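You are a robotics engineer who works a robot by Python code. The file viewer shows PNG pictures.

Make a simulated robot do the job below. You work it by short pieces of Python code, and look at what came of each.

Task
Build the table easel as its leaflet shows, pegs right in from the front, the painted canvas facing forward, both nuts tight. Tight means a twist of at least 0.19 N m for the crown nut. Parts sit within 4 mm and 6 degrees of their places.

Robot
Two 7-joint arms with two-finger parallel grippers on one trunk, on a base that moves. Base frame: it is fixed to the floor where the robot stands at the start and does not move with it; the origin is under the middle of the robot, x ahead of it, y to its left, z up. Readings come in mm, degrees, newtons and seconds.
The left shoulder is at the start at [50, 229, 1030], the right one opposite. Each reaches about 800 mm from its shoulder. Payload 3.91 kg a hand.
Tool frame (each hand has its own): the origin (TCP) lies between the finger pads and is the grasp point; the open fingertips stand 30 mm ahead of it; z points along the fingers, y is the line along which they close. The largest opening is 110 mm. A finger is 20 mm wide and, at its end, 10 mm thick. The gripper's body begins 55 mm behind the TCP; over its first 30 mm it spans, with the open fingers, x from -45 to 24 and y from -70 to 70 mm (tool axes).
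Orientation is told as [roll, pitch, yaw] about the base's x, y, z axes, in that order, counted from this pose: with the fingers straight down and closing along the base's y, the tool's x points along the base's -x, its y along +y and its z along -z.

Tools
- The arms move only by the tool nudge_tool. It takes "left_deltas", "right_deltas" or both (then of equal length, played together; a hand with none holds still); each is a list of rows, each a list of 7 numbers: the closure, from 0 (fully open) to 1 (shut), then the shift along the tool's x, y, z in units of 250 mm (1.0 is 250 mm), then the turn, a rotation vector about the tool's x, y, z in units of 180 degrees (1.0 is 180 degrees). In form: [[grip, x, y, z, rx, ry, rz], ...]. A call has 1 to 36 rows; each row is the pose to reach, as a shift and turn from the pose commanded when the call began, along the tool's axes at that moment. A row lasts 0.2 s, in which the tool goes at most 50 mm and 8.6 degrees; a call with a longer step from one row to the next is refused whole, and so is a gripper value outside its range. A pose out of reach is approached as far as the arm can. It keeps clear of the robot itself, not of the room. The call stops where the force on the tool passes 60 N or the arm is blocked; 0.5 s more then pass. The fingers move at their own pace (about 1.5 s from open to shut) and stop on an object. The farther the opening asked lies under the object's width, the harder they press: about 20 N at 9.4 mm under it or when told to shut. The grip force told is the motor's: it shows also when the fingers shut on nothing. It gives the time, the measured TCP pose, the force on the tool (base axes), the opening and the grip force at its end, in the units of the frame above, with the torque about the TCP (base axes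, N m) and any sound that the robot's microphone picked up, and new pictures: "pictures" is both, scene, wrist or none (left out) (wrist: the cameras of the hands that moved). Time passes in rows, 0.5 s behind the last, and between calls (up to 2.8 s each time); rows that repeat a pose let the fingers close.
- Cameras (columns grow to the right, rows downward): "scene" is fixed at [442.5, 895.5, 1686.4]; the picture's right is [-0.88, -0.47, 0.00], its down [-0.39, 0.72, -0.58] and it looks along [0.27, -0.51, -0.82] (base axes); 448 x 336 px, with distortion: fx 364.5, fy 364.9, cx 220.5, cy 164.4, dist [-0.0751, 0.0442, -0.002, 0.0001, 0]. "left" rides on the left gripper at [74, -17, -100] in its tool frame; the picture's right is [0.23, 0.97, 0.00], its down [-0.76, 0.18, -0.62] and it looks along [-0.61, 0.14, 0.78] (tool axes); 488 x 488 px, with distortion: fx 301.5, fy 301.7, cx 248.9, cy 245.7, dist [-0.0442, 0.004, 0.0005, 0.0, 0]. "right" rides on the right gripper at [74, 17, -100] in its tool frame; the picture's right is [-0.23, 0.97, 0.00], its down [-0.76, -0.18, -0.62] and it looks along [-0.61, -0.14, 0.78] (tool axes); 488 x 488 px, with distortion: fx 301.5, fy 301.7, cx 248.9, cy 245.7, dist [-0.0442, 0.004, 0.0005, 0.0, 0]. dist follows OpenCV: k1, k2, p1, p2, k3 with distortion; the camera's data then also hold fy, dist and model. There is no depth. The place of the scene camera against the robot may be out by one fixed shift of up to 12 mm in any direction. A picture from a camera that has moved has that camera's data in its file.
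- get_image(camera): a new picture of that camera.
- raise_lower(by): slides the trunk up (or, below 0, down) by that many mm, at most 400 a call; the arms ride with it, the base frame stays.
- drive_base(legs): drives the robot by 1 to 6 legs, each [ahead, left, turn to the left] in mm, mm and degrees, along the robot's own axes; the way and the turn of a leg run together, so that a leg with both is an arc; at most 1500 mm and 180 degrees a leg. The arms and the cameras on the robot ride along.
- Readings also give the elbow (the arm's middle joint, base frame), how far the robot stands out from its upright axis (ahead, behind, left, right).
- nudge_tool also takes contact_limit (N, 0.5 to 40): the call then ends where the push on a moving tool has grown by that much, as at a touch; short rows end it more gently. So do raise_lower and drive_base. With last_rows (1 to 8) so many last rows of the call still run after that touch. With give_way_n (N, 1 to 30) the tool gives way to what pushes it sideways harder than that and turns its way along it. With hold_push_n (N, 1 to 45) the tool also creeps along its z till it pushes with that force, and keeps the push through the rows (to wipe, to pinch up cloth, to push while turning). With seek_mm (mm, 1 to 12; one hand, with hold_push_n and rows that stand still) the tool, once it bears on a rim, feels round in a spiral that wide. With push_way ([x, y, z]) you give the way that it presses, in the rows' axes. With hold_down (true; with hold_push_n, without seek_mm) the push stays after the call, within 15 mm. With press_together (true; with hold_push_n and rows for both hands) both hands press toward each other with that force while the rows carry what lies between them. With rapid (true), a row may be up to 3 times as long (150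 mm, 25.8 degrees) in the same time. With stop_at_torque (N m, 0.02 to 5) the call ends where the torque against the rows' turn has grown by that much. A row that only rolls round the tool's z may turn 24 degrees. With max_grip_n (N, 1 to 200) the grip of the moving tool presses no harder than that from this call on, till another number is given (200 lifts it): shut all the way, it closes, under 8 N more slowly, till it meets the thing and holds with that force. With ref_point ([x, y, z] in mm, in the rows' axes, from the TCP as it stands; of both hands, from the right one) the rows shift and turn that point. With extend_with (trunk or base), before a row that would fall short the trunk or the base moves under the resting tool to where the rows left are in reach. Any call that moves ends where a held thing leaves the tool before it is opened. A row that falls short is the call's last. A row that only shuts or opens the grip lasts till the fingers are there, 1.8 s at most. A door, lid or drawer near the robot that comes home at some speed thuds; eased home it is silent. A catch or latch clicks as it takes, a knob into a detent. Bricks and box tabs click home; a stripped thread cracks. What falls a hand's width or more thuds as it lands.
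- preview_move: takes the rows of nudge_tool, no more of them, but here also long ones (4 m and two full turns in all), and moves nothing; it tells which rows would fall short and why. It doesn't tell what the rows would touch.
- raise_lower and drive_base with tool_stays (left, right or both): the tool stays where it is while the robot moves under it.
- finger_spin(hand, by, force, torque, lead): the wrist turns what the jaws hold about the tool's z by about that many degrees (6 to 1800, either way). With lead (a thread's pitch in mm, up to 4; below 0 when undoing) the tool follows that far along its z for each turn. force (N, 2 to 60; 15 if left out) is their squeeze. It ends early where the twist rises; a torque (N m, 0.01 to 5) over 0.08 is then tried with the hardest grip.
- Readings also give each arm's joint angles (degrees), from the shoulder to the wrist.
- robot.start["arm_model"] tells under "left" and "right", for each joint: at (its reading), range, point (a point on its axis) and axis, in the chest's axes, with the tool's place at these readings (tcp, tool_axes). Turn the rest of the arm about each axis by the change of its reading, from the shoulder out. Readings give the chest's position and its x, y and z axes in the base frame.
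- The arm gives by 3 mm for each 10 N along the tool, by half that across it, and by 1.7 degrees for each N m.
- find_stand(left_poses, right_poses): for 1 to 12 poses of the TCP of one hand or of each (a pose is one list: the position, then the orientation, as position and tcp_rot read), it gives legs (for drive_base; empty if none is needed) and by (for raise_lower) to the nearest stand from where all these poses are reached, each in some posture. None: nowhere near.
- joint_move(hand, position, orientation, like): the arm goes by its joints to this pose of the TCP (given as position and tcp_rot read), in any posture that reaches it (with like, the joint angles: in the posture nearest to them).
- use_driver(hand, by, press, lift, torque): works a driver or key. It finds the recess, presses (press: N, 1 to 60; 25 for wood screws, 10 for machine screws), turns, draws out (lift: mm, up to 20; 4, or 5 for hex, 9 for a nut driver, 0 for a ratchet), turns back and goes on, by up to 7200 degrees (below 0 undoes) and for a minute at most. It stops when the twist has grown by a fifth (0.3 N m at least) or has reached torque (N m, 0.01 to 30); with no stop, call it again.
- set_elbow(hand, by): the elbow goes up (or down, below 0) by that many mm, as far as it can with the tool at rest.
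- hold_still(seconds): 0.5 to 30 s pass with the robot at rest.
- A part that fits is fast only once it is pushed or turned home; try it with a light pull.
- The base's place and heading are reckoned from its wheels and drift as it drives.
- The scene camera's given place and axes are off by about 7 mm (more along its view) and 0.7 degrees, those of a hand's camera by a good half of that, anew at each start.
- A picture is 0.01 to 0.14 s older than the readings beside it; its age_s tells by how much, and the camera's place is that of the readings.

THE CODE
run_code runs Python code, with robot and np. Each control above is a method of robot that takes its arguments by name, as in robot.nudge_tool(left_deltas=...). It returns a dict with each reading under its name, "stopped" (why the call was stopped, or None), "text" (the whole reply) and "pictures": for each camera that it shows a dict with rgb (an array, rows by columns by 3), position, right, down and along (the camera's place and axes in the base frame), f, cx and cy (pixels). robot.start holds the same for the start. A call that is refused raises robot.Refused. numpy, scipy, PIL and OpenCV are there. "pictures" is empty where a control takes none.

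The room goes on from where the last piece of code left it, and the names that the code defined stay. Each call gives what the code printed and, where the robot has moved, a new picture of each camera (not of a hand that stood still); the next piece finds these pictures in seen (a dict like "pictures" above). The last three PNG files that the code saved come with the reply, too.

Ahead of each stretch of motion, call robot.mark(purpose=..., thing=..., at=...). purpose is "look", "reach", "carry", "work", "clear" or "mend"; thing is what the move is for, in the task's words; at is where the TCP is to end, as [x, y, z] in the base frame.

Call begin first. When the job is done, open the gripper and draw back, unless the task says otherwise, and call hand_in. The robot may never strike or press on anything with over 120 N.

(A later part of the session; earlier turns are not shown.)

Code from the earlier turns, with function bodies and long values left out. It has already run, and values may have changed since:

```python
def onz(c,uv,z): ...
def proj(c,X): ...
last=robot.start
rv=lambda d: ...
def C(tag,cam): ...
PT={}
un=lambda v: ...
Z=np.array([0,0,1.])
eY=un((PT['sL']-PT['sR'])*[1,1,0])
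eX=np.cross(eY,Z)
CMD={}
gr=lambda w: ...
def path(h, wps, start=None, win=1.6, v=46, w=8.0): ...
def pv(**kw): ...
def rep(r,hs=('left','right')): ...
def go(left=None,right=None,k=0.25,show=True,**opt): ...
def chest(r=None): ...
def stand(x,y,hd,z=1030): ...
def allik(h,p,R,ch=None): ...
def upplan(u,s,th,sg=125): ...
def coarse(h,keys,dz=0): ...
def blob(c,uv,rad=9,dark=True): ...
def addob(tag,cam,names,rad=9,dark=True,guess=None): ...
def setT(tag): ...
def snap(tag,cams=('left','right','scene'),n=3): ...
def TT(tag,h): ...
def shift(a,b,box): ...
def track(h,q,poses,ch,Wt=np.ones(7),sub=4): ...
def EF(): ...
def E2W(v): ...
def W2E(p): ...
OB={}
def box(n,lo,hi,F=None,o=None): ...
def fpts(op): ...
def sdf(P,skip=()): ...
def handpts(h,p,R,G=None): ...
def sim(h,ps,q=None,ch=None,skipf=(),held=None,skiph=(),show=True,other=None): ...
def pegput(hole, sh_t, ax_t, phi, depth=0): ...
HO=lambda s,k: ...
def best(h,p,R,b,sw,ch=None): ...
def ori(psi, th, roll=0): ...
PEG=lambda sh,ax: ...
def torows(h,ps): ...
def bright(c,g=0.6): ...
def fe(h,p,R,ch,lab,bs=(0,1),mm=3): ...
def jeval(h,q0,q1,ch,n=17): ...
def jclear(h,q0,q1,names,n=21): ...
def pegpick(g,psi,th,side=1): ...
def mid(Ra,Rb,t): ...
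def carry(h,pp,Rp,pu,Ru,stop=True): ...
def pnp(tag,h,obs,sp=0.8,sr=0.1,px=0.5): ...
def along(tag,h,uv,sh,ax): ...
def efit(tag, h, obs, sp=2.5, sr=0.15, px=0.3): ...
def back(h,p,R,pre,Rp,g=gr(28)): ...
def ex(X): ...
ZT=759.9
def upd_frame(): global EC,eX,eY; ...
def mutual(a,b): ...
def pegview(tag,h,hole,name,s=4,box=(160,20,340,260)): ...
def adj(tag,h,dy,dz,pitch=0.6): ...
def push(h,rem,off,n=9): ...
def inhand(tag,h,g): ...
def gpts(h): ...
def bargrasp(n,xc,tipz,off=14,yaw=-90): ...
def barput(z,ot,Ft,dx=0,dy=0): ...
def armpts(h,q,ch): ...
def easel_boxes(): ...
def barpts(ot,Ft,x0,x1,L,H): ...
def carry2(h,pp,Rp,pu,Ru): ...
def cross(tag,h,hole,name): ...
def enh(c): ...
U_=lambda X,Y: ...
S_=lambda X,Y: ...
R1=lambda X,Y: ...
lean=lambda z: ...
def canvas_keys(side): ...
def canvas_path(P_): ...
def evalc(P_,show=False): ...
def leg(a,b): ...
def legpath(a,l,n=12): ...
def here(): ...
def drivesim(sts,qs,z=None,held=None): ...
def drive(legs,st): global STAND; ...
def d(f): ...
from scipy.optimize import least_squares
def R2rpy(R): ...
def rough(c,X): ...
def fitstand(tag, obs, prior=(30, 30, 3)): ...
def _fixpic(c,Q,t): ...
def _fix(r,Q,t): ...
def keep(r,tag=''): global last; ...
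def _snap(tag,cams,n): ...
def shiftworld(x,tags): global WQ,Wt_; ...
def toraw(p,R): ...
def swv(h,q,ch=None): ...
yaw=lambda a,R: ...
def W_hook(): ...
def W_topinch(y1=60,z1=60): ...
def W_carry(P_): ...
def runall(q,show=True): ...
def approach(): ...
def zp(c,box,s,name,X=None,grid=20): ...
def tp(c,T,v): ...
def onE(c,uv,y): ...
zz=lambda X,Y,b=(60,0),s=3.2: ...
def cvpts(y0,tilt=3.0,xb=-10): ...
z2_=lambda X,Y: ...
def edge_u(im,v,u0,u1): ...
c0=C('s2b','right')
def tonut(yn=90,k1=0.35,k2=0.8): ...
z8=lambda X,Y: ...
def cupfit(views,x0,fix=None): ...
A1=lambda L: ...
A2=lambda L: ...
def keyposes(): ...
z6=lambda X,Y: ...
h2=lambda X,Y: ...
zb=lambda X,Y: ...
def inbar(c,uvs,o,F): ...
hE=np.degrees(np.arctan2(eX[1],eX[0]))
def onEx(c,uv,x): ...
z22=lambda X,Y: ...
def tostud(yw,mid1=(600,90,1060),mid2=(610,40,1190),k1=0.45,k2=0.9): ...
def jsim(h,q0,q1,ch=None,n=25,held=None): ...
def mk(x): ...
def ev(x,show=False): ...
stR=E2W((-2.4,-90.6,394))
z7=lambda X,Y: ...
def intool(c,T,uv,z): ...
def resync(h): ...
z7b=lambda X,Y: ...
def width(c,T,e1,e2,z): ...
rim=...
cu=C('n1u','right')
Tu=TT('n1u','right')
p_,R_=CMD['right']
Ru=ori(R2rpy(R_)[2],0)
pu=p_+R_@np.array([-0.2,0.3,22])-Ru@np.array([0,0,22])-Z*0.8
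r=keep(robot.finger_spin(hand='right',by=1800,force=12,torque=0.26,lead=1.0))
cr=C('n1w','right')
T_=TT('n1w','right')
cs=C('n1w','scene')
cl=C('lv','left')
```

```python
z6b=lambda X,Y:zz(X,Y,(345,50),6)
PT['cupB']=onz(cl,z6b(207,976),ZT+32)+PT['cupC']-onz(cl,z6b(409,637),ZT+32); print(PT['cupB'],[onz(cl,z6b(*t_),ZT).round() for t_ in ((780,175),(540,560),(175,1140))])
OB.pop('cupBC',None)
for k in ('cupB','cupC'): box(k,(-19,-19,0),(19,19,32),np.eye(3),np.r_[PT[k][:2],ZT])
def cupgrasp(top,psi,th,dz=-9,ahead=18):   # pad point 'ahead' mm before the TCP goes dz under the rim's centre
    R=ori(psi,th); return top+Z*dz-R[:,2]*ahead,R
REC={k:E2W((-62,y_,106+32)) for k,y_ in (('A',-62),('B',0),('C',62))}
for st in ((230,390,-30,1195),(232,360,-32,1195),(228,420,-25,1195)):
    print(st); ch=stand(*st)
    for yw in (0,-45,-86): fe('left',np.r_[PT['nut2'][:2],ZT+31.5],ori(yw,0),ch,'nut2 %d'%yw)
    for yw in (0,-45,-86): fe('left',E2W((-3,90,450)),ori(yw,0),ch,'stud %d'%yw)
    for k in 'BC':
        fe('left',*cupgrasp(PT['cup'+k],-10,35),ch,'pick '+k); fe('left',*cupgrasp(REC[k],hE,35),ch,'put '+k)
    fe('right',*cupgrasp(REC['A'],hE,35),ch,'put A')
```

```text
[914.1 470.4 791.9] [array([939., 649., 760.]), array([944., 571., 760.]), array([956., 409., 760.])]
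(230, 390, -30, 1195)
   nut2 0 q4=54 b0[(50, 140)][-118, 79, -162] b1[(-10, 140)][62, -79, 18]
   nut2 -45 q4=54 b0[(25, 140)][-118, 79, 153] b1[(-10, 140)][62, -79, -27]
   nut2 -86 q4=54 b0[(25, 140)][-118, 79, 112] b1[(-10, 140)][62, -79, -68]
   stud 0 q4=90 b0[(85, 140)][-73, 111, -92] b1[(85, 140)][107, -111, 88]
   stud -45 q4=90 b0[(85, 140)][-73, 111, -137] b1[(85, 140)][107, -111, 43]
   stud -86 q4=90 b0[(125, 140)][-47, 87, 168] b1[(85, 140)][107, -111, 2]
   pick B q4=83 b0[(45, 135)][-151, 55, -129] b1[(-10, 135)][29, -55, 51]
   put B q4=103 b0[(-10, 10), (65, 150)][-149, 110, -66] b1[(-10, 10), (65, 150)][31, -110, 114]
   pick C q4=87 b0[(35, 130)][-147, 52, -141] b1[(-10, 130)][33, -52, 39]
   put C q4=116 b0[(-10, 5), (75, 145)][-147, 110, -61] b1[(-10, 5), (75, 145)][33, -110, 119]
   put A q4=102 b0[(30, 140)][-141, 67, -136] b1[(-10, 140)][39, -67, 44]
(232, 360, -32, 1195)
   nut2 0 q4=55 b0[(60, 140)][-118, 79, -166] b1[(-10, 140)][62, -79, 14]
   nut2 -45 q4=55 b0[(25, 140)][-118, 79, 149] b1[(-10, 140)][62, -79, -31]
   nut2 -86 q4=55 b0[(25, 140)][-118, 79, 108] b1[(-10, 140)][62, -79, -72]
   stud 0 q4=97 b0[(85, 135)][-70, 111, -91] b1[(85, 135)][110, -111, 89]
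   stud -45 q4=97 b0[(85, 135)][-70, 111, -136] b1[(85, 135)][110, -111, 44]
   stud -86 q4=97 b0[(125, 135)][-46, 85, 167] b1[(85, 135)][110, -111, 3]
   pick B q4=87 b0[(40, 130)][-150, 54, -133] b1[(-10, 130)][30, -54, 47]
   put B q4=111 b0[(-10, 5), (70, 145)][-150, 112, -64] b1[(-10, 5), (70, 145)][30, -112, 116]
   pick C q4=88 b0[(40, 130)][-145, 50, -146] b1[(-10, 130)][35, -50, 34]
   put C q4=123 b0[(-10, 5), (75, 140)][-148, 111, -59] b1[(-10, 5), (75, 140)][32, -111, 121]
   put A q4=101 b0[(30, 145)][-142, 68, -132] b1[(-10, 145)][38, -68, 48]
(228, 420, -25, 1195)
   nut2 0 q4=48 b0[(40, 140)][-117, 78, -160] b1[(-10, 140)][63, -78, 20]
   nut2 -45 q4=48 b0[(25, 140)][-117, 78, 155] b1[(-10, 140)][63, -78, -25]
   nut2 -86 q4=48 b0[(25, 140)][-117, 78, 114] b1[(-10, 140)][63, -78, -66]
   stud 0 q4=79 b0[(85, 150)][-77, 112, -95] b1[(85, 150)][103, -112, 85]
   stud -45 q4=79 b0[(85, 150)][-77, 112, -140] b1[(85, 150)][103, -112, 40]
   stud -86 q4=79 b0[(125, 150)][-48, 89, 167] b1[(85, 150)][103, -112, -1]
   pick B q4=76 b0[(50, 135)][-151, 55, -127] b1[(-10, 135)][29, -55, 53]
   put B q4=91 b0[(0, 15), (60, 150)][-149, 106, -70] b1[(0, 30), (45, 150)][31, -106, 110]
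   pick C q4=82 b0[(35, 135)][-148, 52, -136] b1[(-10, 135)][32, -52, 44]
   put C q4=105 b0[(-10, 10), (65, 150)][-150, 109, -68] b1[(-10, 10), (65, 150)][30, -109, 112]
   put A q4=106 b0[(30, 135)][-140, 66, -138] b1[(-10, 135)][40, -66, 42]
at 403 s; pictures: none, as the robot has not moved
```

```python
z36=lambda X,Y:zz(X,Y,(0,0),3.6)
print('foot',[W2E(onz(c0,z36(*t_),ZT+z_)).round(1) for t_,z_ in (((663,523),20),((692,625),20),((717,657),0))],'cupA',W2E(PT['cupA']).round(1))
print(OB['footR'])
def cupgrasp(top,psi,th,dz=-6,ahead=20):
    R=ori(psi,th); return top+Z*dz-R[:,2]*ahead,R
ch=chest()
def dense_f(op):
    return np.array([[x_,s_*(op/2+t_),z_,0] for x_ in (-10,0,10) for s_ in (-1,1) for z_,th_ in ((30,9),(20,11),(10,12),(5,15),(-5,17),(-20,20),(-50,25)) for t_ in (0,th_/2,th_)])
for psi in (10,20,30,45,60):
  for th in (35,):
    p,R=cupgrasp(PT['cupA'],psi,th); print(psi,th,'fing',sdf(handpts('right',p,R,dense_f(48)),('cupA','table'))[:2],'hand',sdf(handpts('right',p,R))[:2],end=' '); 
    q=best('right',p,R,1,70,ch) if allik('right',p,R,ch) else None
    print(None if q is None else (q.round(),sdf(armpts('right',q,ch))[:2]))
```

```text
foot [array([ 94.1, -73.8,  20. ]), array([  93.9, -102.7,   20. ]), array([  93.2, -105.6,    0. ])] cupA [ 131.9 -127.    32. ]
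(array([720.1, 133.1, 769.9]), array([[ 1. , -0.1,  0. ],
       [ 0.1,  1. ,  0. ],
       [-0. , -0. ,  1. ]]), array([115.,  17.,  10.]))
10 35 fing (13.1, 'footR') hand (-25.2, 'ledgeOn') (array([ 58.,  10., -80.,  60.,  38., -49.,  41.]), (-1.4, 'canvas'))
20 35 fing (9.5, 'footR') hand (-16.2, 'ledgeOn') (array([ 58.,  12., -78.,  59.,  46., -45.,  25.]), (11.0, 'ledgeOn'))
30 35 fing (4.8, 'footR') hand (-2.5, 'pegR') (array([ 58.,  13., -77.,  56.,  57., -42.,   6.]), (26.6, 'ledgeOn'))
45 35 fing (0.3, 'footR') hand (3.2, 'trayBar') (array([ 59.,  12., -75.,  49.,  76., -43., -25.]), (49.2, 'ledgeOn'))
60 35 fing (3.0, 'footR') hand (20.2, 'beam') (array([ 62.,   7., -74.,  35.,  94., -50., -56.]), (69.8, 'ledgeOn'))
at 403 s; pictures: none, as the robot has not moved
```

```python
for k,y_ in (('footR',-90),('footL',90)): box(k,(-126,y_-16,0),(95,y_+16,21))
box('trayBar',(-37,-130,101),(18,130,132)); box('trayShelf',(-91,-130,99),(-36,130,116)); box('ledgeOn',(-37,-139,154),(19,139,178))
box('nutR',(-16,-104,381),(11,-77,397))
pA,RA=cupgrasp(PT['cupA'],57,35)
p_,R_=CMD['right']; qn=np.array(last['right_joint angles'])
pv_=E2W((-15,-235,432)); Rv=ori(72,62)
def seg1(): return path('right',[(p_+Z*30,R_,None,0.5),(p_+Z*45-eY*70-eX*10,mid(R_,Rv,0.45),gr(45)),(pv_,Rv,gr(52))])
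b1=seg1(); s1=sim('right',b1[2:]); print('  ',' '.join(str(x.round().astype(int)) for x,e in s1['tr'][::2]))
preA=pA-RA[:,2]*30+Z*30
b2=path('right',[(E2W((70,-215,250)),mid(Rv,RA,0.6)),(preA,RA,None,0.8)],start=b1[-1]); s2=sim('right',b2,q=s1['q']); print('  ',' '.join(str(x.round().astype(int)) for x,e in s2['tr'][::2]))
b3=path('right',[(pA,RA,gr(48),0.4)],start=b2[-1]); s3=sim('right',b3,q=s2['q'],skipf=('cupA',))
pv(right=b1+b2+b3)
cpos=pv_+Rv@np.array([74,17,-100]); print('camera',W2E(cpos).round(), 'nut in tool',(Rv.T@(E2W((-2.4,-90.6,385))-pv_)).round())
```

```text
right 17 rows err 0.0 margin 2 (j6 row 0) arm (185.5, 'nutR', 13, 0) hand (104.7, 'nutR', 60, 0) fing (20.2, 'nutR', 18, 0) held None qend [66, 45, -37, 91, 113, -78, -40]
   [ 101   10  -68   72   92 -113   92] [ 100   17  -65   83   89 -107   81] [  97   24  -62   91   88 -101   68] [ 93  31 -58  97  87 -94  54] [ 87  38 -54 101  89 -86  37] [ 81  43 -49 102  93 -79  18] [ 74  46 -44 100 100 -75  -4] [ 68  46 -39  95 109 -75 -27] [ 66  45 -37  91 113 -78 -40]
right 11 rows err 0.0 margin 38 (j6 row 0) arm (97.1, 'canvas', 6, 10) hand (11.9, 'ledgeOn', 89, 10) fing (33.4, 'ledgeOn', 17, 8) held None qend [59, 15, -63, 55, 77, -57, -40]
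   [ 65  44 -38  91 112 -77 -40] [ 63  41 -44  87 103 -74 -41] [ 62  35 -51  79  94 -70 -42] [ 61  28 -56  72  86 -65 -40] [ 59  21 -61  63  80 -60 -39] [ 59  15 -63  55  77 -57 -40]
right 5 rows err 0.0 margin 30 (j2 row 4) arm (63.5, 'ledgeOn', 6, 4) hand (11.4, 'ledgeOn', 89, 0) fing (9.3, 'footR', 28, 3) held None qend [57, 7, -63, 38, 79, -52, -50]
35 rows: every row is in reach
camera [ -79. -341.  414.] nut in tool [-23.  45. 144.]
at 403 s; pictures: scene
```

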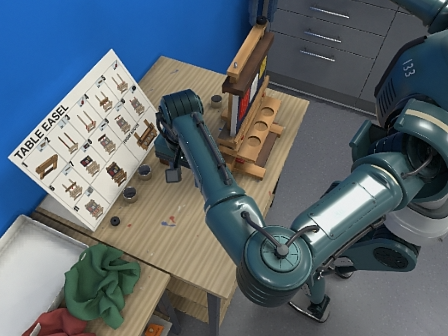

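```python
pv_=E2W((-15,-235,415))
robot.mark(purpose='reach',thing='first cup',at=toraw(pA,RA)[0])
r=go(right=seg1()); snap('n1x',n=8); cr=C('n1x','right')
u=np.ravel(proj(cr,E2W((-2.4,-90.6,381)))).astype(int); print(u)
zp(cr,(u[0]-50,u[1]-55,u[0]+80,u[1]+45),9,'a.png',[E2W((-2.4,-90.6,z_)) for z_ in (370,381,395)])
```

```text
t 407.1 stopped: None
right p [ 728.8  -12.4 1173.6] rpy [ -0.2 -62.   72. ] | -cmd [ 0.4 -0.7 -1.3] [-0.03, -0.09, -0.16] fk-cmd [ 0.9 -0.6 -2.3] 
   F [-0.5, -0.1, 0.0] T [-0.01, -0.07, -0.02] open 51.6 gf 0.0 q [70.1, 50.5, -48.3, 92.2, 120.3, -70.5, -44.3] elb [421.2, -269.0, 1138.1]
   right joints allow a turn about the tool's z of: [230.0, -130.0]
   chest position: [251.9, 225.5, 1193.8]
[313 165]
at 407 s; pictures: scene, right, a.png
```

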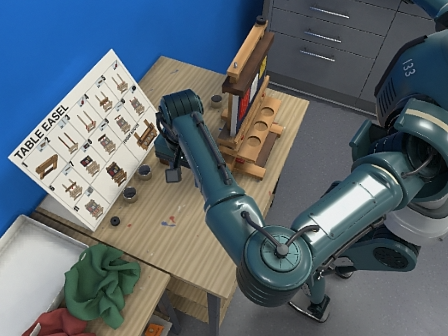

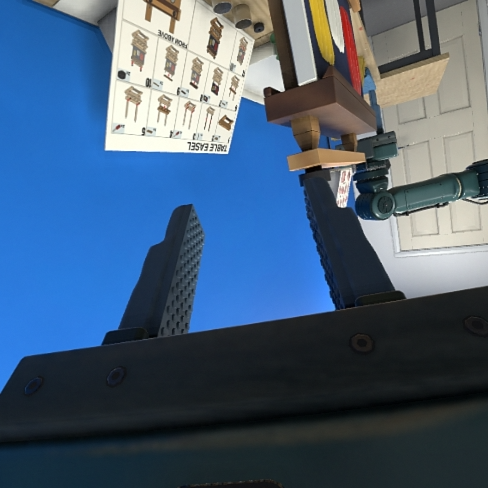

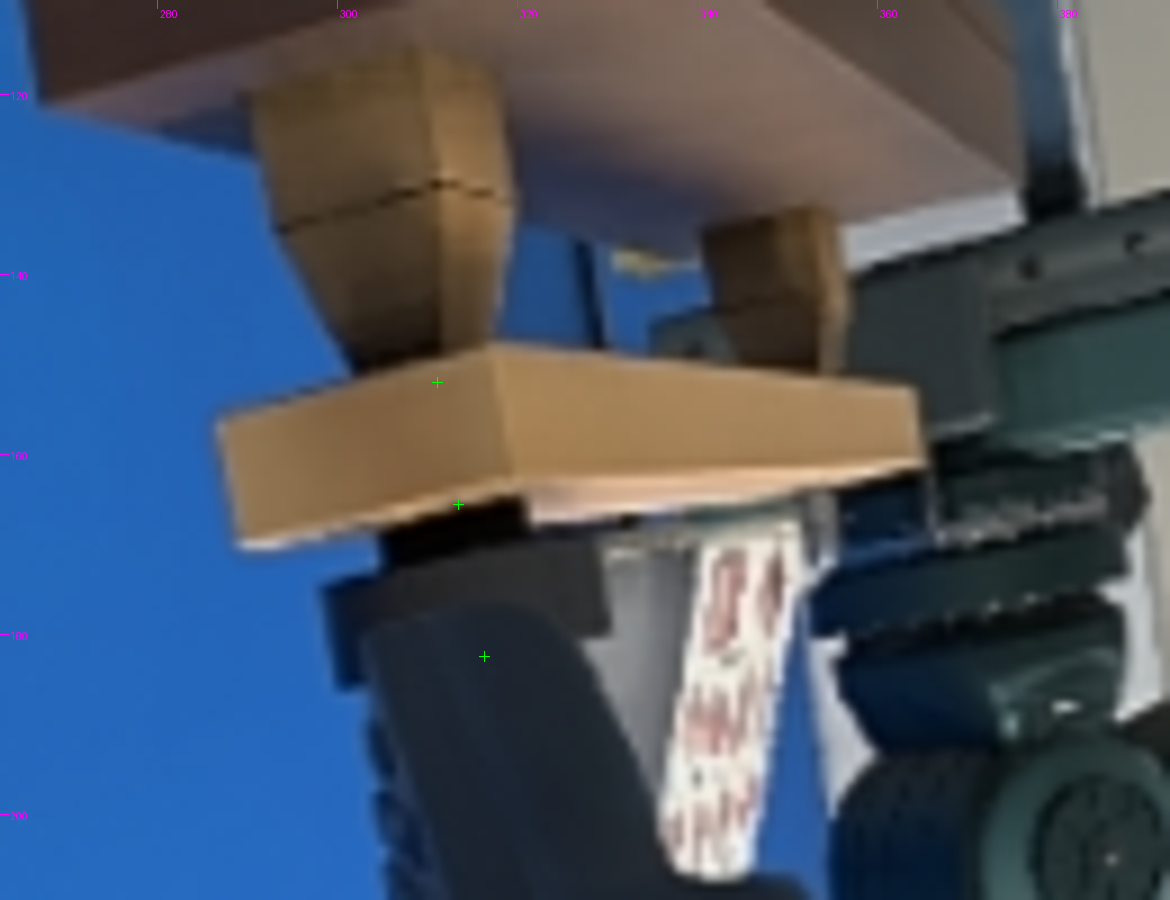

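```python
preA=pA-RA[:,2]*35+Z*25-eY*8
b2=path('right',[(E2W((70,-225,250)),mid(Rv,RA,0.6)),(preA+Z*25-eY*12,RA,None,0.9),(preA,RA,None,0.5)]); s2=sim('right',b2)
r=pv(right=b2)
if 'every row' in r['text']:
    r=go(right=b2); snap('cAh',n=4); cr=C('cAh','right')
    ring=lambda c_,r_,n=12:[c_+r_*np.array([np.cos(t),np.sin(t),0]) for t in np.linspace(0,2*np.pi,n,endpoint=False)]
    zp(cr,(130,60,370,300),4.5,'a.png',ring(PT['cupA'],19.1))
```

```text
right 11 rows err 0.0 margin 41 (j2 row 10) arm (107.1, 'canvas', 6, 10) hand (16.2, 'ledgeOn', 88, 10) fing (36.7, 'cupA', 27, 10) held None qend [63, 18, -74, 56, 87, -53, -40]
11 rows: every row is in reach
t 409.8 stopped: None
right p [847.6  74.4 856.9] rpy [ -0.1 -35.2  57.1] | -cmd [-0.8 -0.4  0.9] [0.12, -0.18, 0.06] fk-cmd [ 0.  -1.1  0.8] 
   F [0.1, -0.3, -0.3] T [0.02, -0.0, -0.02] open 51.6 gf 0.1 q [63.4, 18.4, -73.8, 55.5, 87.1, -52.4, -39.9] elb [514.6, -128.4, 1069.9]
   right joints allow a turn about the tool's z of: [210.0, -130.0]
   chest position: [251.2, 224.9, 1193.8]
at 410 s; pictures: scene, right, a.png
```

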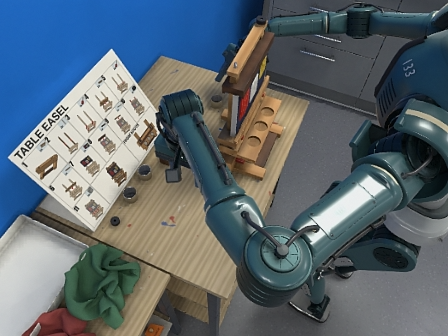

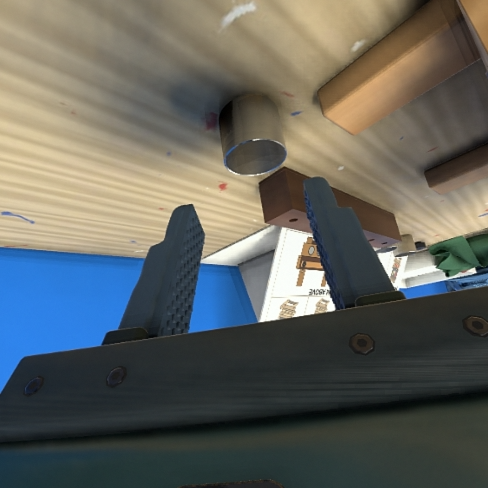

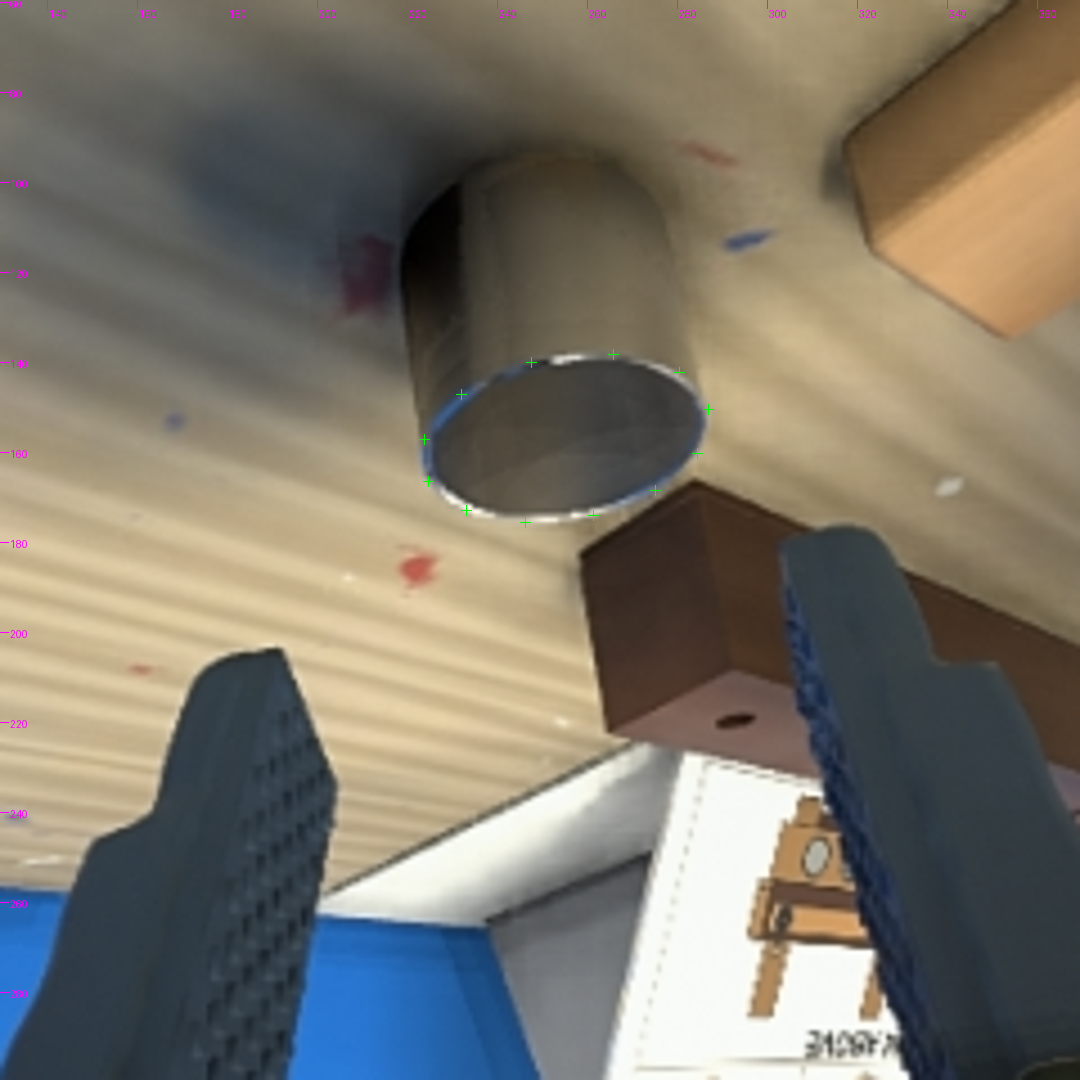

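```python
r=go(right=path('right',[(pA-RA[:,2]*10+Z*8,RA,gr(48),0.4),(pA,RA,gr(47),0.2)]),show=False)
r=go(right=[(CMD['right'][0],CMD['right'][1],gr(31))]*2); snap('cAg',n=4); cr=C('cAg','right'); TA=TT('cAg','right')
zp(cr,(170,110,340,280),6,'a.png',ring(PT['cupA'],19.1))
```

```text
t 412.3 stopped: None
right p [859.7  99.6 801.5] rpy [  0.2 -34.8  56.9] | -cmd [ 1.1 -0.  -0.5] [-0.05, 0.17, 0.03] fk-cmd [ 0.2 -0.4 -0.6] 
   F [0.7, -0.2, 0.0] T [0.01, -0.01, 0.03] open 36.8 gf 11.7 q [60.2, 7.7, -72.1, 38.2, 88.2, -49.1, -49.7] elb [526.0, -76.1, 1045.1]
   right joints allow a turn about the tool's z of: [220.0, -120.0]
   chest position: [251.2, 224.8, 1193.8]
at 412 s; pictures: scene, right, a.png
```

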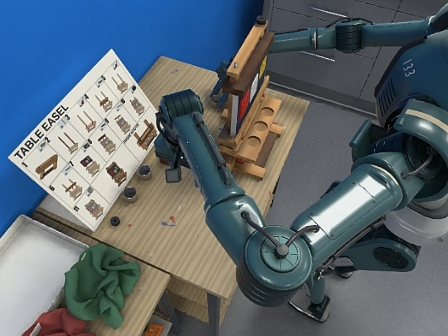

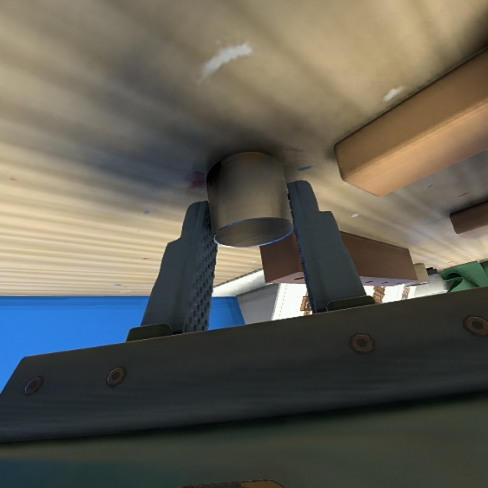

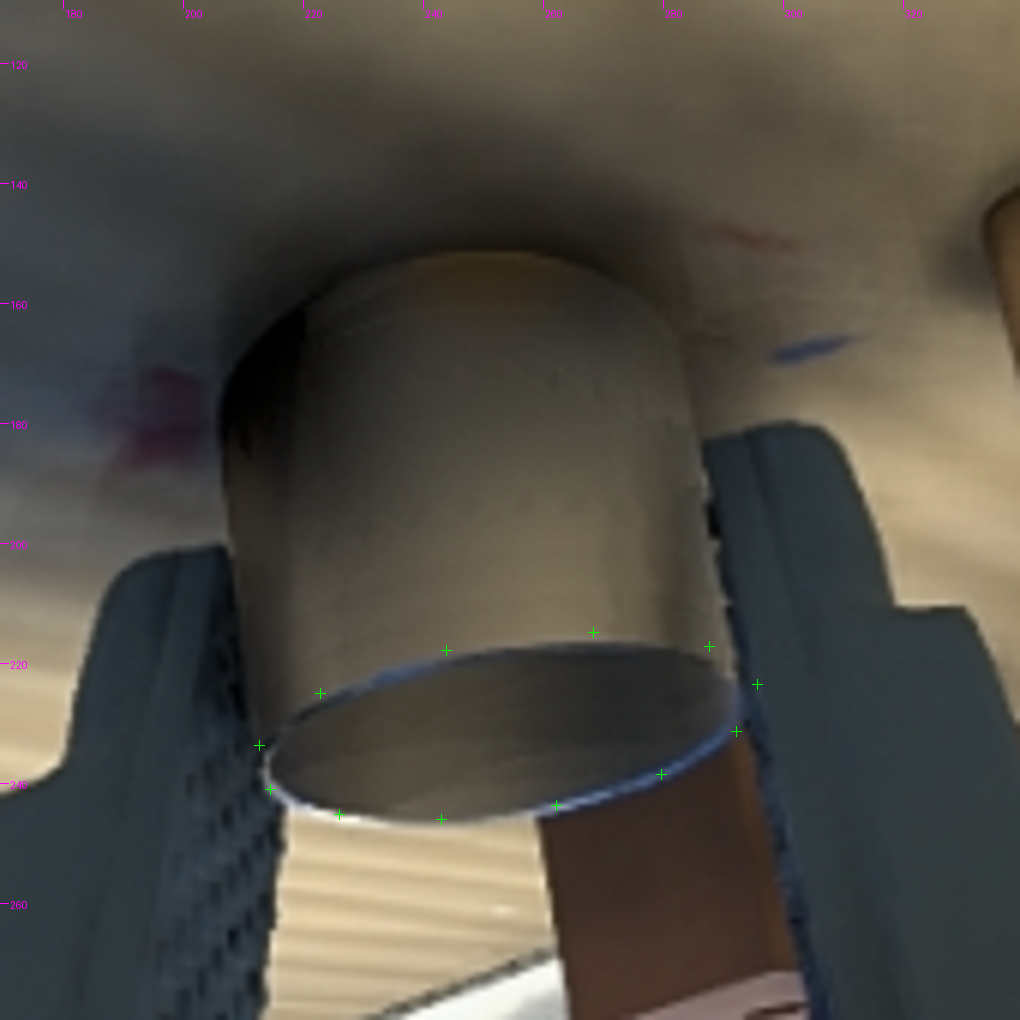

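```python
def circres(c,ctr,ax,r_,uvs):
    e1=un(np.cross(ax,[0.3,0.9,0.1])); e2=np.cross(ax,e1); t=np.linspace(0,2*np.pi,721)
    U=np.array(proj(c,ctr+r_*(np.outer(np.cos(t),e1)+np.outer(np.sin(t),e2))))
    out=[]
    for uv in uvs:
        dd=U-np.array(uv); i=np.argmin((dd**2).sum(1)); tg=U[(i+1)%720]-U[i-1]; tg/=np.linalg.norm(tg); out.append(dd[i][0]*tg[1]-dd[i][1]*tg[0])
    return out
def cupinhand(c,T,rim,bot,x0,H=32,Rr=18.5,free=False):
    def f(x):
        ax=T[1]@rv([0,x[3],0])@x0[1]; b_=T[0]+T[1]@x[:3]
        return np.r_[circres(c,b_+ax*(H+x[4]),ax,Rr,rim),circres(c,b_,ax,Rr-0.3,bot),x[3]/(5 if free else 0.3),x[4]/1.0]
    s=least_squares(f,np.r_[x0[0],0,0],diff_step=None,x_scale=1.0,method='lm'); print('cup in hand',s.x.round(2),'res',s.fun.round(1)); return s.x[:3],rv([0,s.x[3],0])@x0[1]
zc=lambda L:[zz(X,Y,(170,110),6) for X,Y in L]
b0=TA[1].T@(PT['cupA']-32*Z-TA[0]); print(b0)
cbA,caA=cupinhand(cr,TA,zc([(264,768),(320,703),(440,660),(590,641),(700,655),(742,700),(700,757),(600,797),(440,824),(330,817)]),zc([(222,400),(262,335),(350,275),(480,250),(580,262),(655,305)]),(b0,TA[1].T@Z))
print(TA[0]+TA[1]@cbA, PT['cupA'])
def cuppts(cb,ca):
    e1=np.array([0,1.,0]); e2=np.cross(ca,e1); return np.array([np.r_[cb+ca*h_+18.5*(np.cos(t)*e1+np.sin(t)*e2),0] for h_ in (0,16,32) for t in np.linspace(0,6.28,16,endpoint=False)])
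hA=cuppts(cbA,caA); OB.pop('cupA')
F1=(230,370,-29); ch1=stand(*F1,1194); o_,A_c=chest()
# waiting pose: at F1 it is in front of the tray
pw1=E2W((-175,-90,185)); Rw1=ori(hE+3,35)
pw=o_+A_c@ch1[1].T@(pw1-ch1[0]); Rw=A_c@ch1[1].T@Rw1; print(pw,R2rpy(Rw))
p_,R_=CMD['right']
b=path('right',[(p_+Z*22,R_,None,0.5),(p_+Z*55-R_[:,2]*25-eY*35,R_),(np.array([760,-15,930.]),ori(45,35)),(pw,Rw)])
s=sim('right',b,held=hA,skiph=('table',),skipf=('table',)); print(' '.join(str(x.round().astype(int)) for x,e in s['tr'][::2]))
pv(right=b)
legs=drivesim([F1],{'left':np.array(last['left_joint angles']),'right':s['q']})
```

```text
[15.   0.7 40.7]
cup in hand [13.7  0.2 40.9 -0.1 -0.6] res [-0.3  0.1  0.2  0.4  0.4 -0.5  0.4  0.1  0.3  0.3  0.6 -0.8  0.2  0.1 -0.1  0.1 -0.3 -0.6]
[865.8 110.  760.5] [864.8 109.3 791.9]
[639.8  97.2 944.7] [  0. -35.  28.]
right 11 rows err 0.0 margin 16 (j4 row 10) arm (66.7, 'ledgeOn', 6, 0) hand (17.4, 'ledgeOn', 89, 1) fing (7.5, 'ledgeOn', 9, 8) held (0.2, 'ledgeOn', 29, 8) qend [58, 42, -76, 128, 41, -73, 47]
[ 61   9 -72  40  88 -49 -48] [ 64  18 -72  53  87 -54 -41] [ 64  35 -73  79  82 -55 -24] [ 63  48 -73 101  72 -55   0] [ 60  46 -75 120  51 -63  31] [ 58  42 -76 128  41 -73  47]
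11 rows: every row is in reach
legs [[-65.0, 132.4, -19.7]] body 318.5 arms (26.2, 'ledgeOn', 1, 'right', [245.0, 236.0, -11.0])
at 412 s; pictures: scene
```

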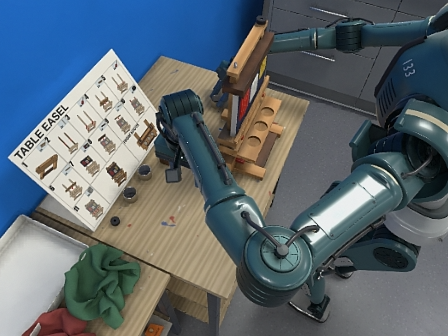

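```python
pw=np.array([665,5,945.]); Rw=ori(32,35)
b=path('right',[(p_+Z*22-eY*4,R_,None,0.5),(p_+Z*55-R_[:,2]*25-eY*42,R_),(np.array([770,-5,915.]),ori(47,35)),(pw,Rw)])
s=sim('right',b,held=hA,skiph=('table',),skipf=('table',))
legs=drivesim([F1],{'left':np.array(last['left_joint angles']),'right':s['q']})
r=pv(right=b)
if 'every row' in r['text'] and s['held'][0]>15 and s['hand'][0]>12:
    robot.mark(purpose='carry',thing='first cup (picked up early)',at=toraw(pw,Rw)[0])
    r=go(right=b)
    robot.mark(purpose='reach',thing='second nut',at=toraw(np.r_[PT['nut2'][:2],ZT+32],Rw)[0])
    drive(legs,4); snap('s4',n=5); cl=C('s4','left')
    zp(cl,(0,0,488,330),2.4,'a.png',[PT[k] for k in ('nut2','cupB','cupC','w2','w3','w4','red')]+[PT['g%d'%i]-35*Z for i in (4,5,6)])
    zp(C('s4','right'),(170,110,340,280),4,'b.png')
```

```text
right 9 rows err 0.0 margin 21 (j4 row 8) arm (68.0, 'ledgeOn', 6, 0) hand (19.0, 'ledgeOn', 89, 1) fing (18.7, 'footR', 28, 0) held (25.0, 'footR', 0, 0) qend [59, 57, -73, 123, 57, -58, 25]
legs [[-65.0, 132.4, -19.7]] body 318.5 arms (50.6, 'ledgeOn', 10, 'right', [245.0, 236.0, -11.0])
9 rows: every row is in reach
t 414.6 stopped: None
right p [666.7   5.9 947.3] rpy [ -0.1 -34.9  31.9] | -cmd [1.7 0.9 2.3] [-0.12, 0.04, -0.14] fk-cmd [0.6 0.7 1.8] 
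   F [-0.1, -0.2, -0.5] T [0.02, -0.03, 0.0] open 36.8 gf 11.6 q [60.2, 57.4, -74.0, 122.5, 57.3, -58.3, 25.6] elb [377.7, -285.8, 1106.8]
   right joints allow a turn about the tool's z of: [200.0, -230.0]
   chest position: [251.2, 226.5, 1193.6]
t 416.6 stopped: None
left p [ 764.   526.2 1037.8] rpy [   0.2   -0.1 -103.9] | -cmd [ 1.5  0.1 -1.5] [-0.0, -0.04, 0.0] fk-cmd [ 1.3  1.2 -1.8] 
   F [0.1, 0.3, 0.4] T [-0.01, 0.0, 0.04] open 40.2 gf 0.0 q [119.8, 78.0, -117.3, 109.8, 96.2, -89.7, -45.2] elb [594.7, 772.5, 1227.2]
right p [552.9  21.9 947.2] rpy [ -0.1 -34.9  13. ] | -cmd [ 1.9 -0.9  1.7] [-0.06, 0.07, 0.09] fk-cmd [0.8 0.1 1.2] 
   F [-0.3, 0.9, -0.5] T [0.01, -0.0, 0.0] open 36.8 gf 11.6 q [60.2, 57.4, -74.0, 122.4, 57.4, -58.2, 25.4] elb [187.2, -155.7, 1106.1]
   chest position: [231.0, 368.4, 1193.4]
[236.2, 366.3, -27.8] [229.  368.1 -28.4]
at 417 s; pictures: scene, right, left, a.png, b.png
```

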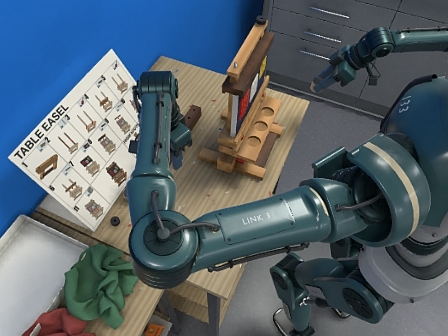

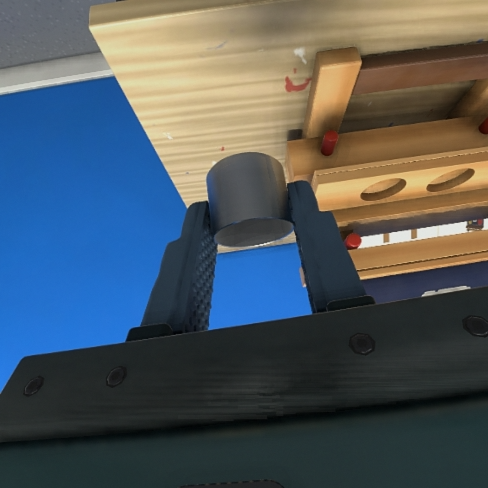

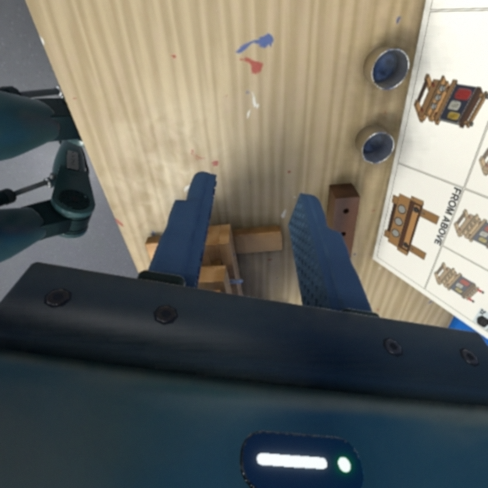

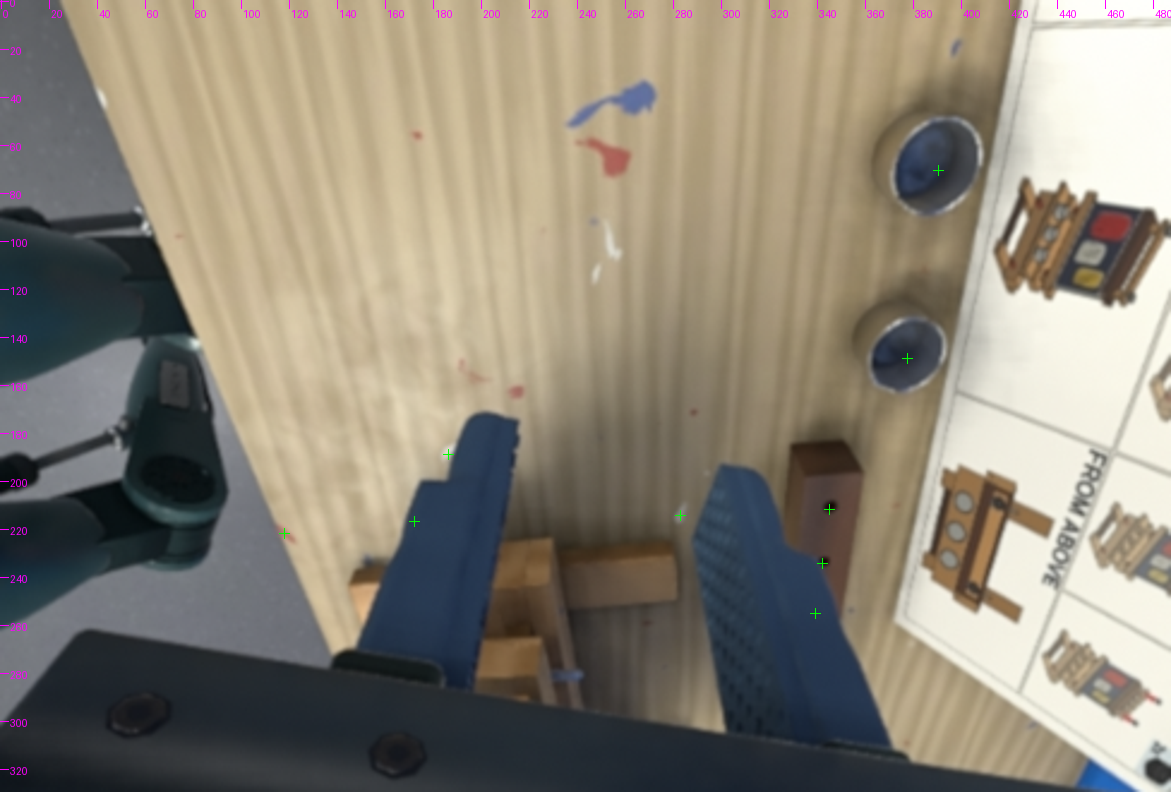

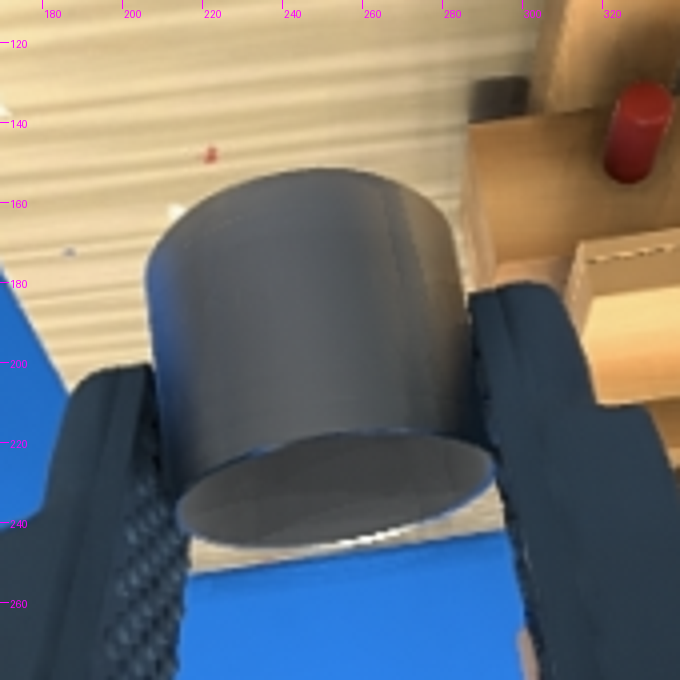

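```python
z24=lambda X,Y:zz(X,Y,(0,0),2.4)
obs=[('left',PT['cupC'],z24(936,166)),('left',PT['cupB'],z24(906,354)),('left',PT['g6']-35*Z,blob(cl,z24(829,507),rad=4)),('left',PT['w4'],z24(683,512)),('left',PT['red'],z24(287,534)),('left',PT['wh'],z24(101,98))]
print(proj(C('s4','right'),PT['tc']))
x4=fitstand('s4',obs); shiftworld(x4,['s4']); print(here())
p_,R_=CMD['left']
for yw in (-86,-60,-45):
    Rn2=ori(yw,0); pn2=np.r_[PT['nut2'][:2],ZT+31.6]
    a1=path('left',[(pn2+np.array([-35,-30,140]),Rn2,gr(46)),(pn2+Z*45,Rn2,gr(46),0.7)])
    a2=path('left',[(pn2,Rn2)],start=a1[-1])
    stL=E2W((-2.9,89.4,394)); Rs=ori(-86,0); ps=stL+Z*26-Rs@np.array([0,0,32.])
    a3=path('left',[(pn2+Z*30,Rn2,1,0.5),(np.array([820,590,1000.]),Rn2),(np.array([740,480,ps[2]]),Rs),(ps+np.array([0,50,6]),Rs),(ps,Rs,None,0.4)],start=(pn2,Rn2,1))
    s1=sim('left',a1+a2,skipf=('table',)); s3=sim('left',a3,q=s1['q'],skipf=('table',))
pv(left=a1+a2+a3)
```

```text
[[88.2 22.9]]
stand [-1.8 -0.8 -0.4] res [0.7, -0.2, 0.7, 0.1, 0.1, -0.1, -0.6, 0.7, -0.5, -0.0, -0.5, 0.3]
[228.4 371.2 -28.8]
left 12 rows err 0.0 margin 22 (j3 row 6) arm (121.3, 'leaf', 6, 11) hand (4.2, 'leaf', 132, 11) fing (-1.9, 'leaf', 10, 11) held None qend [79, 58, -122, 51, 114, -54, -70]
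left 19 rows err 0.0 margin 8 (j6 row 11) arm (124.6, 'leaf', 6, 0) hand (7.5, 'leaf', 132, 0) fing (14.2, 'leaf', 28, 0) held None qend [128, 38, -105, 91, 120, -98, -5]
left 14 rows err 0.0 margin 22 (j3 row 8) arm (121.3, 'leaf', 6, 13) hand (1.5, 'leaf', 42, 13) fing (-0.6, 'leaf', 10, 13) held None qend [79, 58, -123, 51, 115, -54, -44]
left 19 rows err 0.0 margin 8 (j6 row 12) arm (124.6, 'leaf', 6, 0) hand (4.8, 'leaf', 42, 0) fing (12.0, 'leaf', 10, 0) held None qend [128, 38, -105, 91, 120, -98, -5]
left 16 rows err 0.0 margin 22 (j3 row 10) arm (121.3, 'leaf', 6, 15) hand (5.4, 'leaf', 42, 15) fing (-2.4, 'leaf', 10, 15) held None qend [79, 58, -123, 51, 115, -54, -29]
left 19 rows err 0.0 margin 8 (j6 row 12) arm (124.6, 'leaf', 6, 0) hand (8.7, 'leaf', 42, 0) fing (12.0, 'leaf', 10, 0) held None qend [128, 38, -105, 91, 120, -99, -5]
35 rows: every row is in reach
at 417 s; pictures: scene
```

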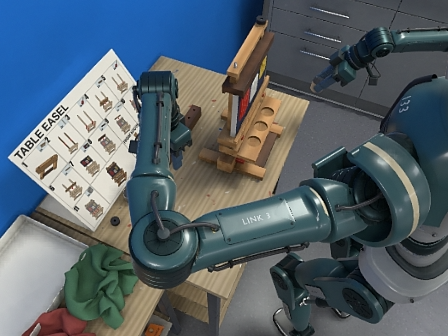

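```python
ly=un(np.array([939-956,649-409,0.])); lx=np.cross(ly,Z); sl=un(lx*np.cos(np.radians(60))+Z*np.sin(np.radians(60))); nrm=np.cross(ly,sl)
box('leaf',(-3,-310,0),(30,125,312),np.c_[nrm,ly,sl],np.array([940.,571,ZT]))
print([sdf(np.r_[PT[k],0][None])[:2] for k in ('lfc','lfn')])
Rn2=ori(-25,0)
a1=path('left',[(pn2+np.array([-35,-30,140]),mid(R_,Rn2,0.7),gr(46)),(pn2+Z*45,Rn2,gr(46),0.6)])
s1=sim('left',a1+path('left',[(pn2,Rn2)],start=a1[-1]),skipf=('table',))
r=pv(left=a1)
if 'every row' in r['text'] and s1['hand'][0]>12:
    r=go(left=a1); snap('n2h',n=5); cl=C('n2h','left')
    u=np.ravel(proj(cl,np.r_[PT['nut2'][:2],ZT+13])); b0=(int(u[0])-60,int(u[1])-60); print(b0)
    zp(cl,(b0[0],b0[1],b0[0]+120,b0[1]+120),8,'a.png',[np.r_[PT['nut2'][:2],ZT+13]])
```

```text
[(-1.4, 'leaf'), (-1.2, 'leaf')]
left 17 rows err 0.0 margin 22 (j3 row 10) arm (127.8, 'leaf', 6, 16) hand (22.5, 'leaf', 42, 16) fing (7.6, 'leaf', 10, 16) held None qend [80, 58, -124, 51, 115, -54, -9]
14 rows: every row is in reach
t 419.7 stopped: None
left p [903.5 636.2 836.4] rpy [  0.1  -0.1 -25.1] | -cmd [ 2.7 -1.8 -0.1] [0.05, -0.13, -0.11] fk-cmd [ 1.  -0.3 -0.7] 
   F [0.1, -0.7, 0.9] T [-0.01, 0.02, 0.01] open 44.9 gf 0.0 q [84.6, 63.3, -118.9, 58.4, 106.9, -60.2, -5.0] elb [647.1, 706.5, 1169.0]
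   left joints allow a turn about the tool's z of: [160.0, -180.0]
   chest position: [231.1, 368.6, 1193.3]
(194, 109)
at 420 s; pictures: scene, left, a.png
```

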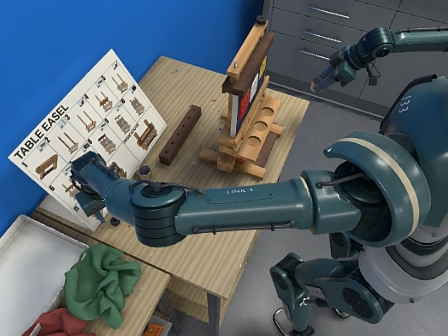

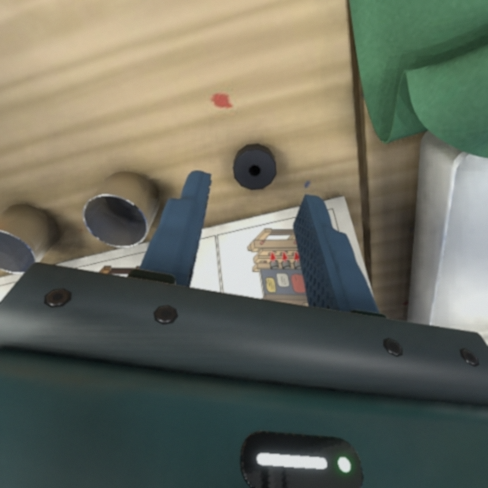

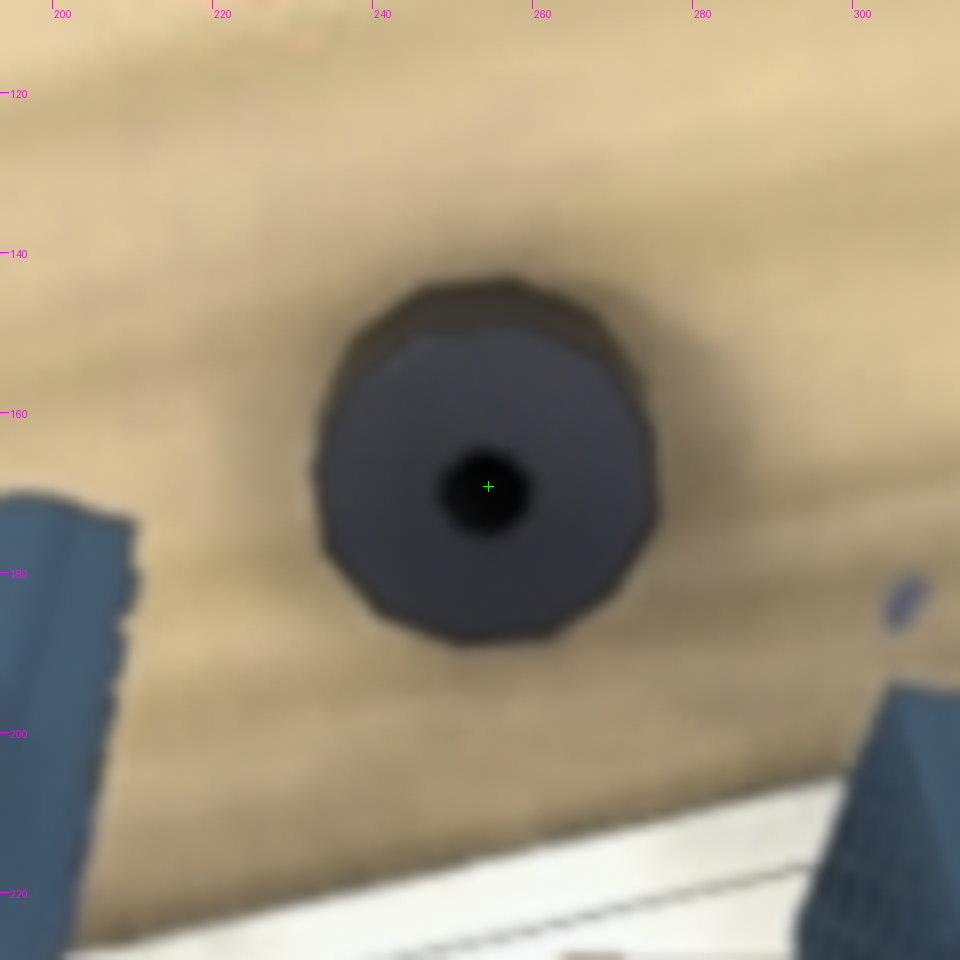

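```python
z8=lambda X,Y:zz(X,Y,b0,8)
top=[(420,335),(512,325),(595,357),(652,428),(660,520),(622,596),(550,640),(458,647),(378,613),(322,548),(313,465),(350,388)]
P_=np.array([onz(cl,z8(*t_),ZT+14) for t_ in top]); c_n=P_.mean(0); an=np.degrees(np.arctan2(*(P_-c_n)[:,1::-1].T))
va=np.degrees(np.angle(np.exp(1j*np.radians(an*12)).mean()))/12; print(c_n,onz(cl,z8(485,493),ZT+14),np.linalg.norm(P_-c_n,axis=1).mean(),va)
cands=[va+15+30*k for k in range(-3,2)]; yw=min(cands,key=lambda a_:abs(a_+18)); print(yw)
Rn2=ori(yw,0); T_=TT('n2h','left'); print(T_[0]-CMD['left'][0])
pn2=np.r_[c_n[:2],ZT+31.8]
lag=T_[0]-CMD['left'][0]; lag[2]=0
r=go(left=path('left',[(pn2-lag*0.5+Z*14,Rn2,gr(38),0.45),(pn2-lag*0.5,Rn2,gr(34),0.18)]),show=True)
r=go(left=[(CMD['left'][0],Rn2,1.0)]); snap('n2g',n=5); cl=C('n2g','left'); T_=TT('n2g','left')
zp(cl,(190,150,310,270),8,'a.png')
```

```text
[900.7 637.9 773.9] [900.7 637.8 773.9] 12.819694916901256 9.591068824917343
-5.408931175082657
[ 1.  -0.9 -0.3]
t 421.8 stopped: None
left p [899.9 637.5 791.3] rpy [ 0.   0.1 -5.6] | -cmd [-0.3 -0.8 -0.4] [0.01, 0.1, -0.21] fk-cmd [ 1.5  1.  -0.2] 
   F [0.2, 0.5, 0.3] T [-0.01, 0.02, 0.05] open 34.2 gf 0.2 q [78.9, 58.8, -121.4, 52.0, 113.3, -55.0, 10.6] elb [656.5, 692.4, 1145.8]
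   left joints allow a turn about the tool's z of: [180.0, -160.0]
   chest position: [232.8, 369.6, 1191.5]
t 422.4 stopped: None
left p [900.  637.3 791.2] rpy [ 0.   0.1 -5.6] | -cmd [-0.4 -1.  -0.4] [0.01, 0.1, -0.21] fk-cmd [ 1.7  0.9 -0.1] 
   F [0.8, -0.2, -0.6] T [0.01, -0.01, 0.0] open 24.2 gf 20.0 q [78.9, 58.8, -121.4, 52.0, 113.3, -54.9, 10.6] elb [656.5, 692.4, 1145.8]
   left joints allow a turn about the tool's z of: [180.0, -160.0]
   chest position: [232.8, 369.6, 1191.5]
at 422 s; pictures: scene, left, a.png
```

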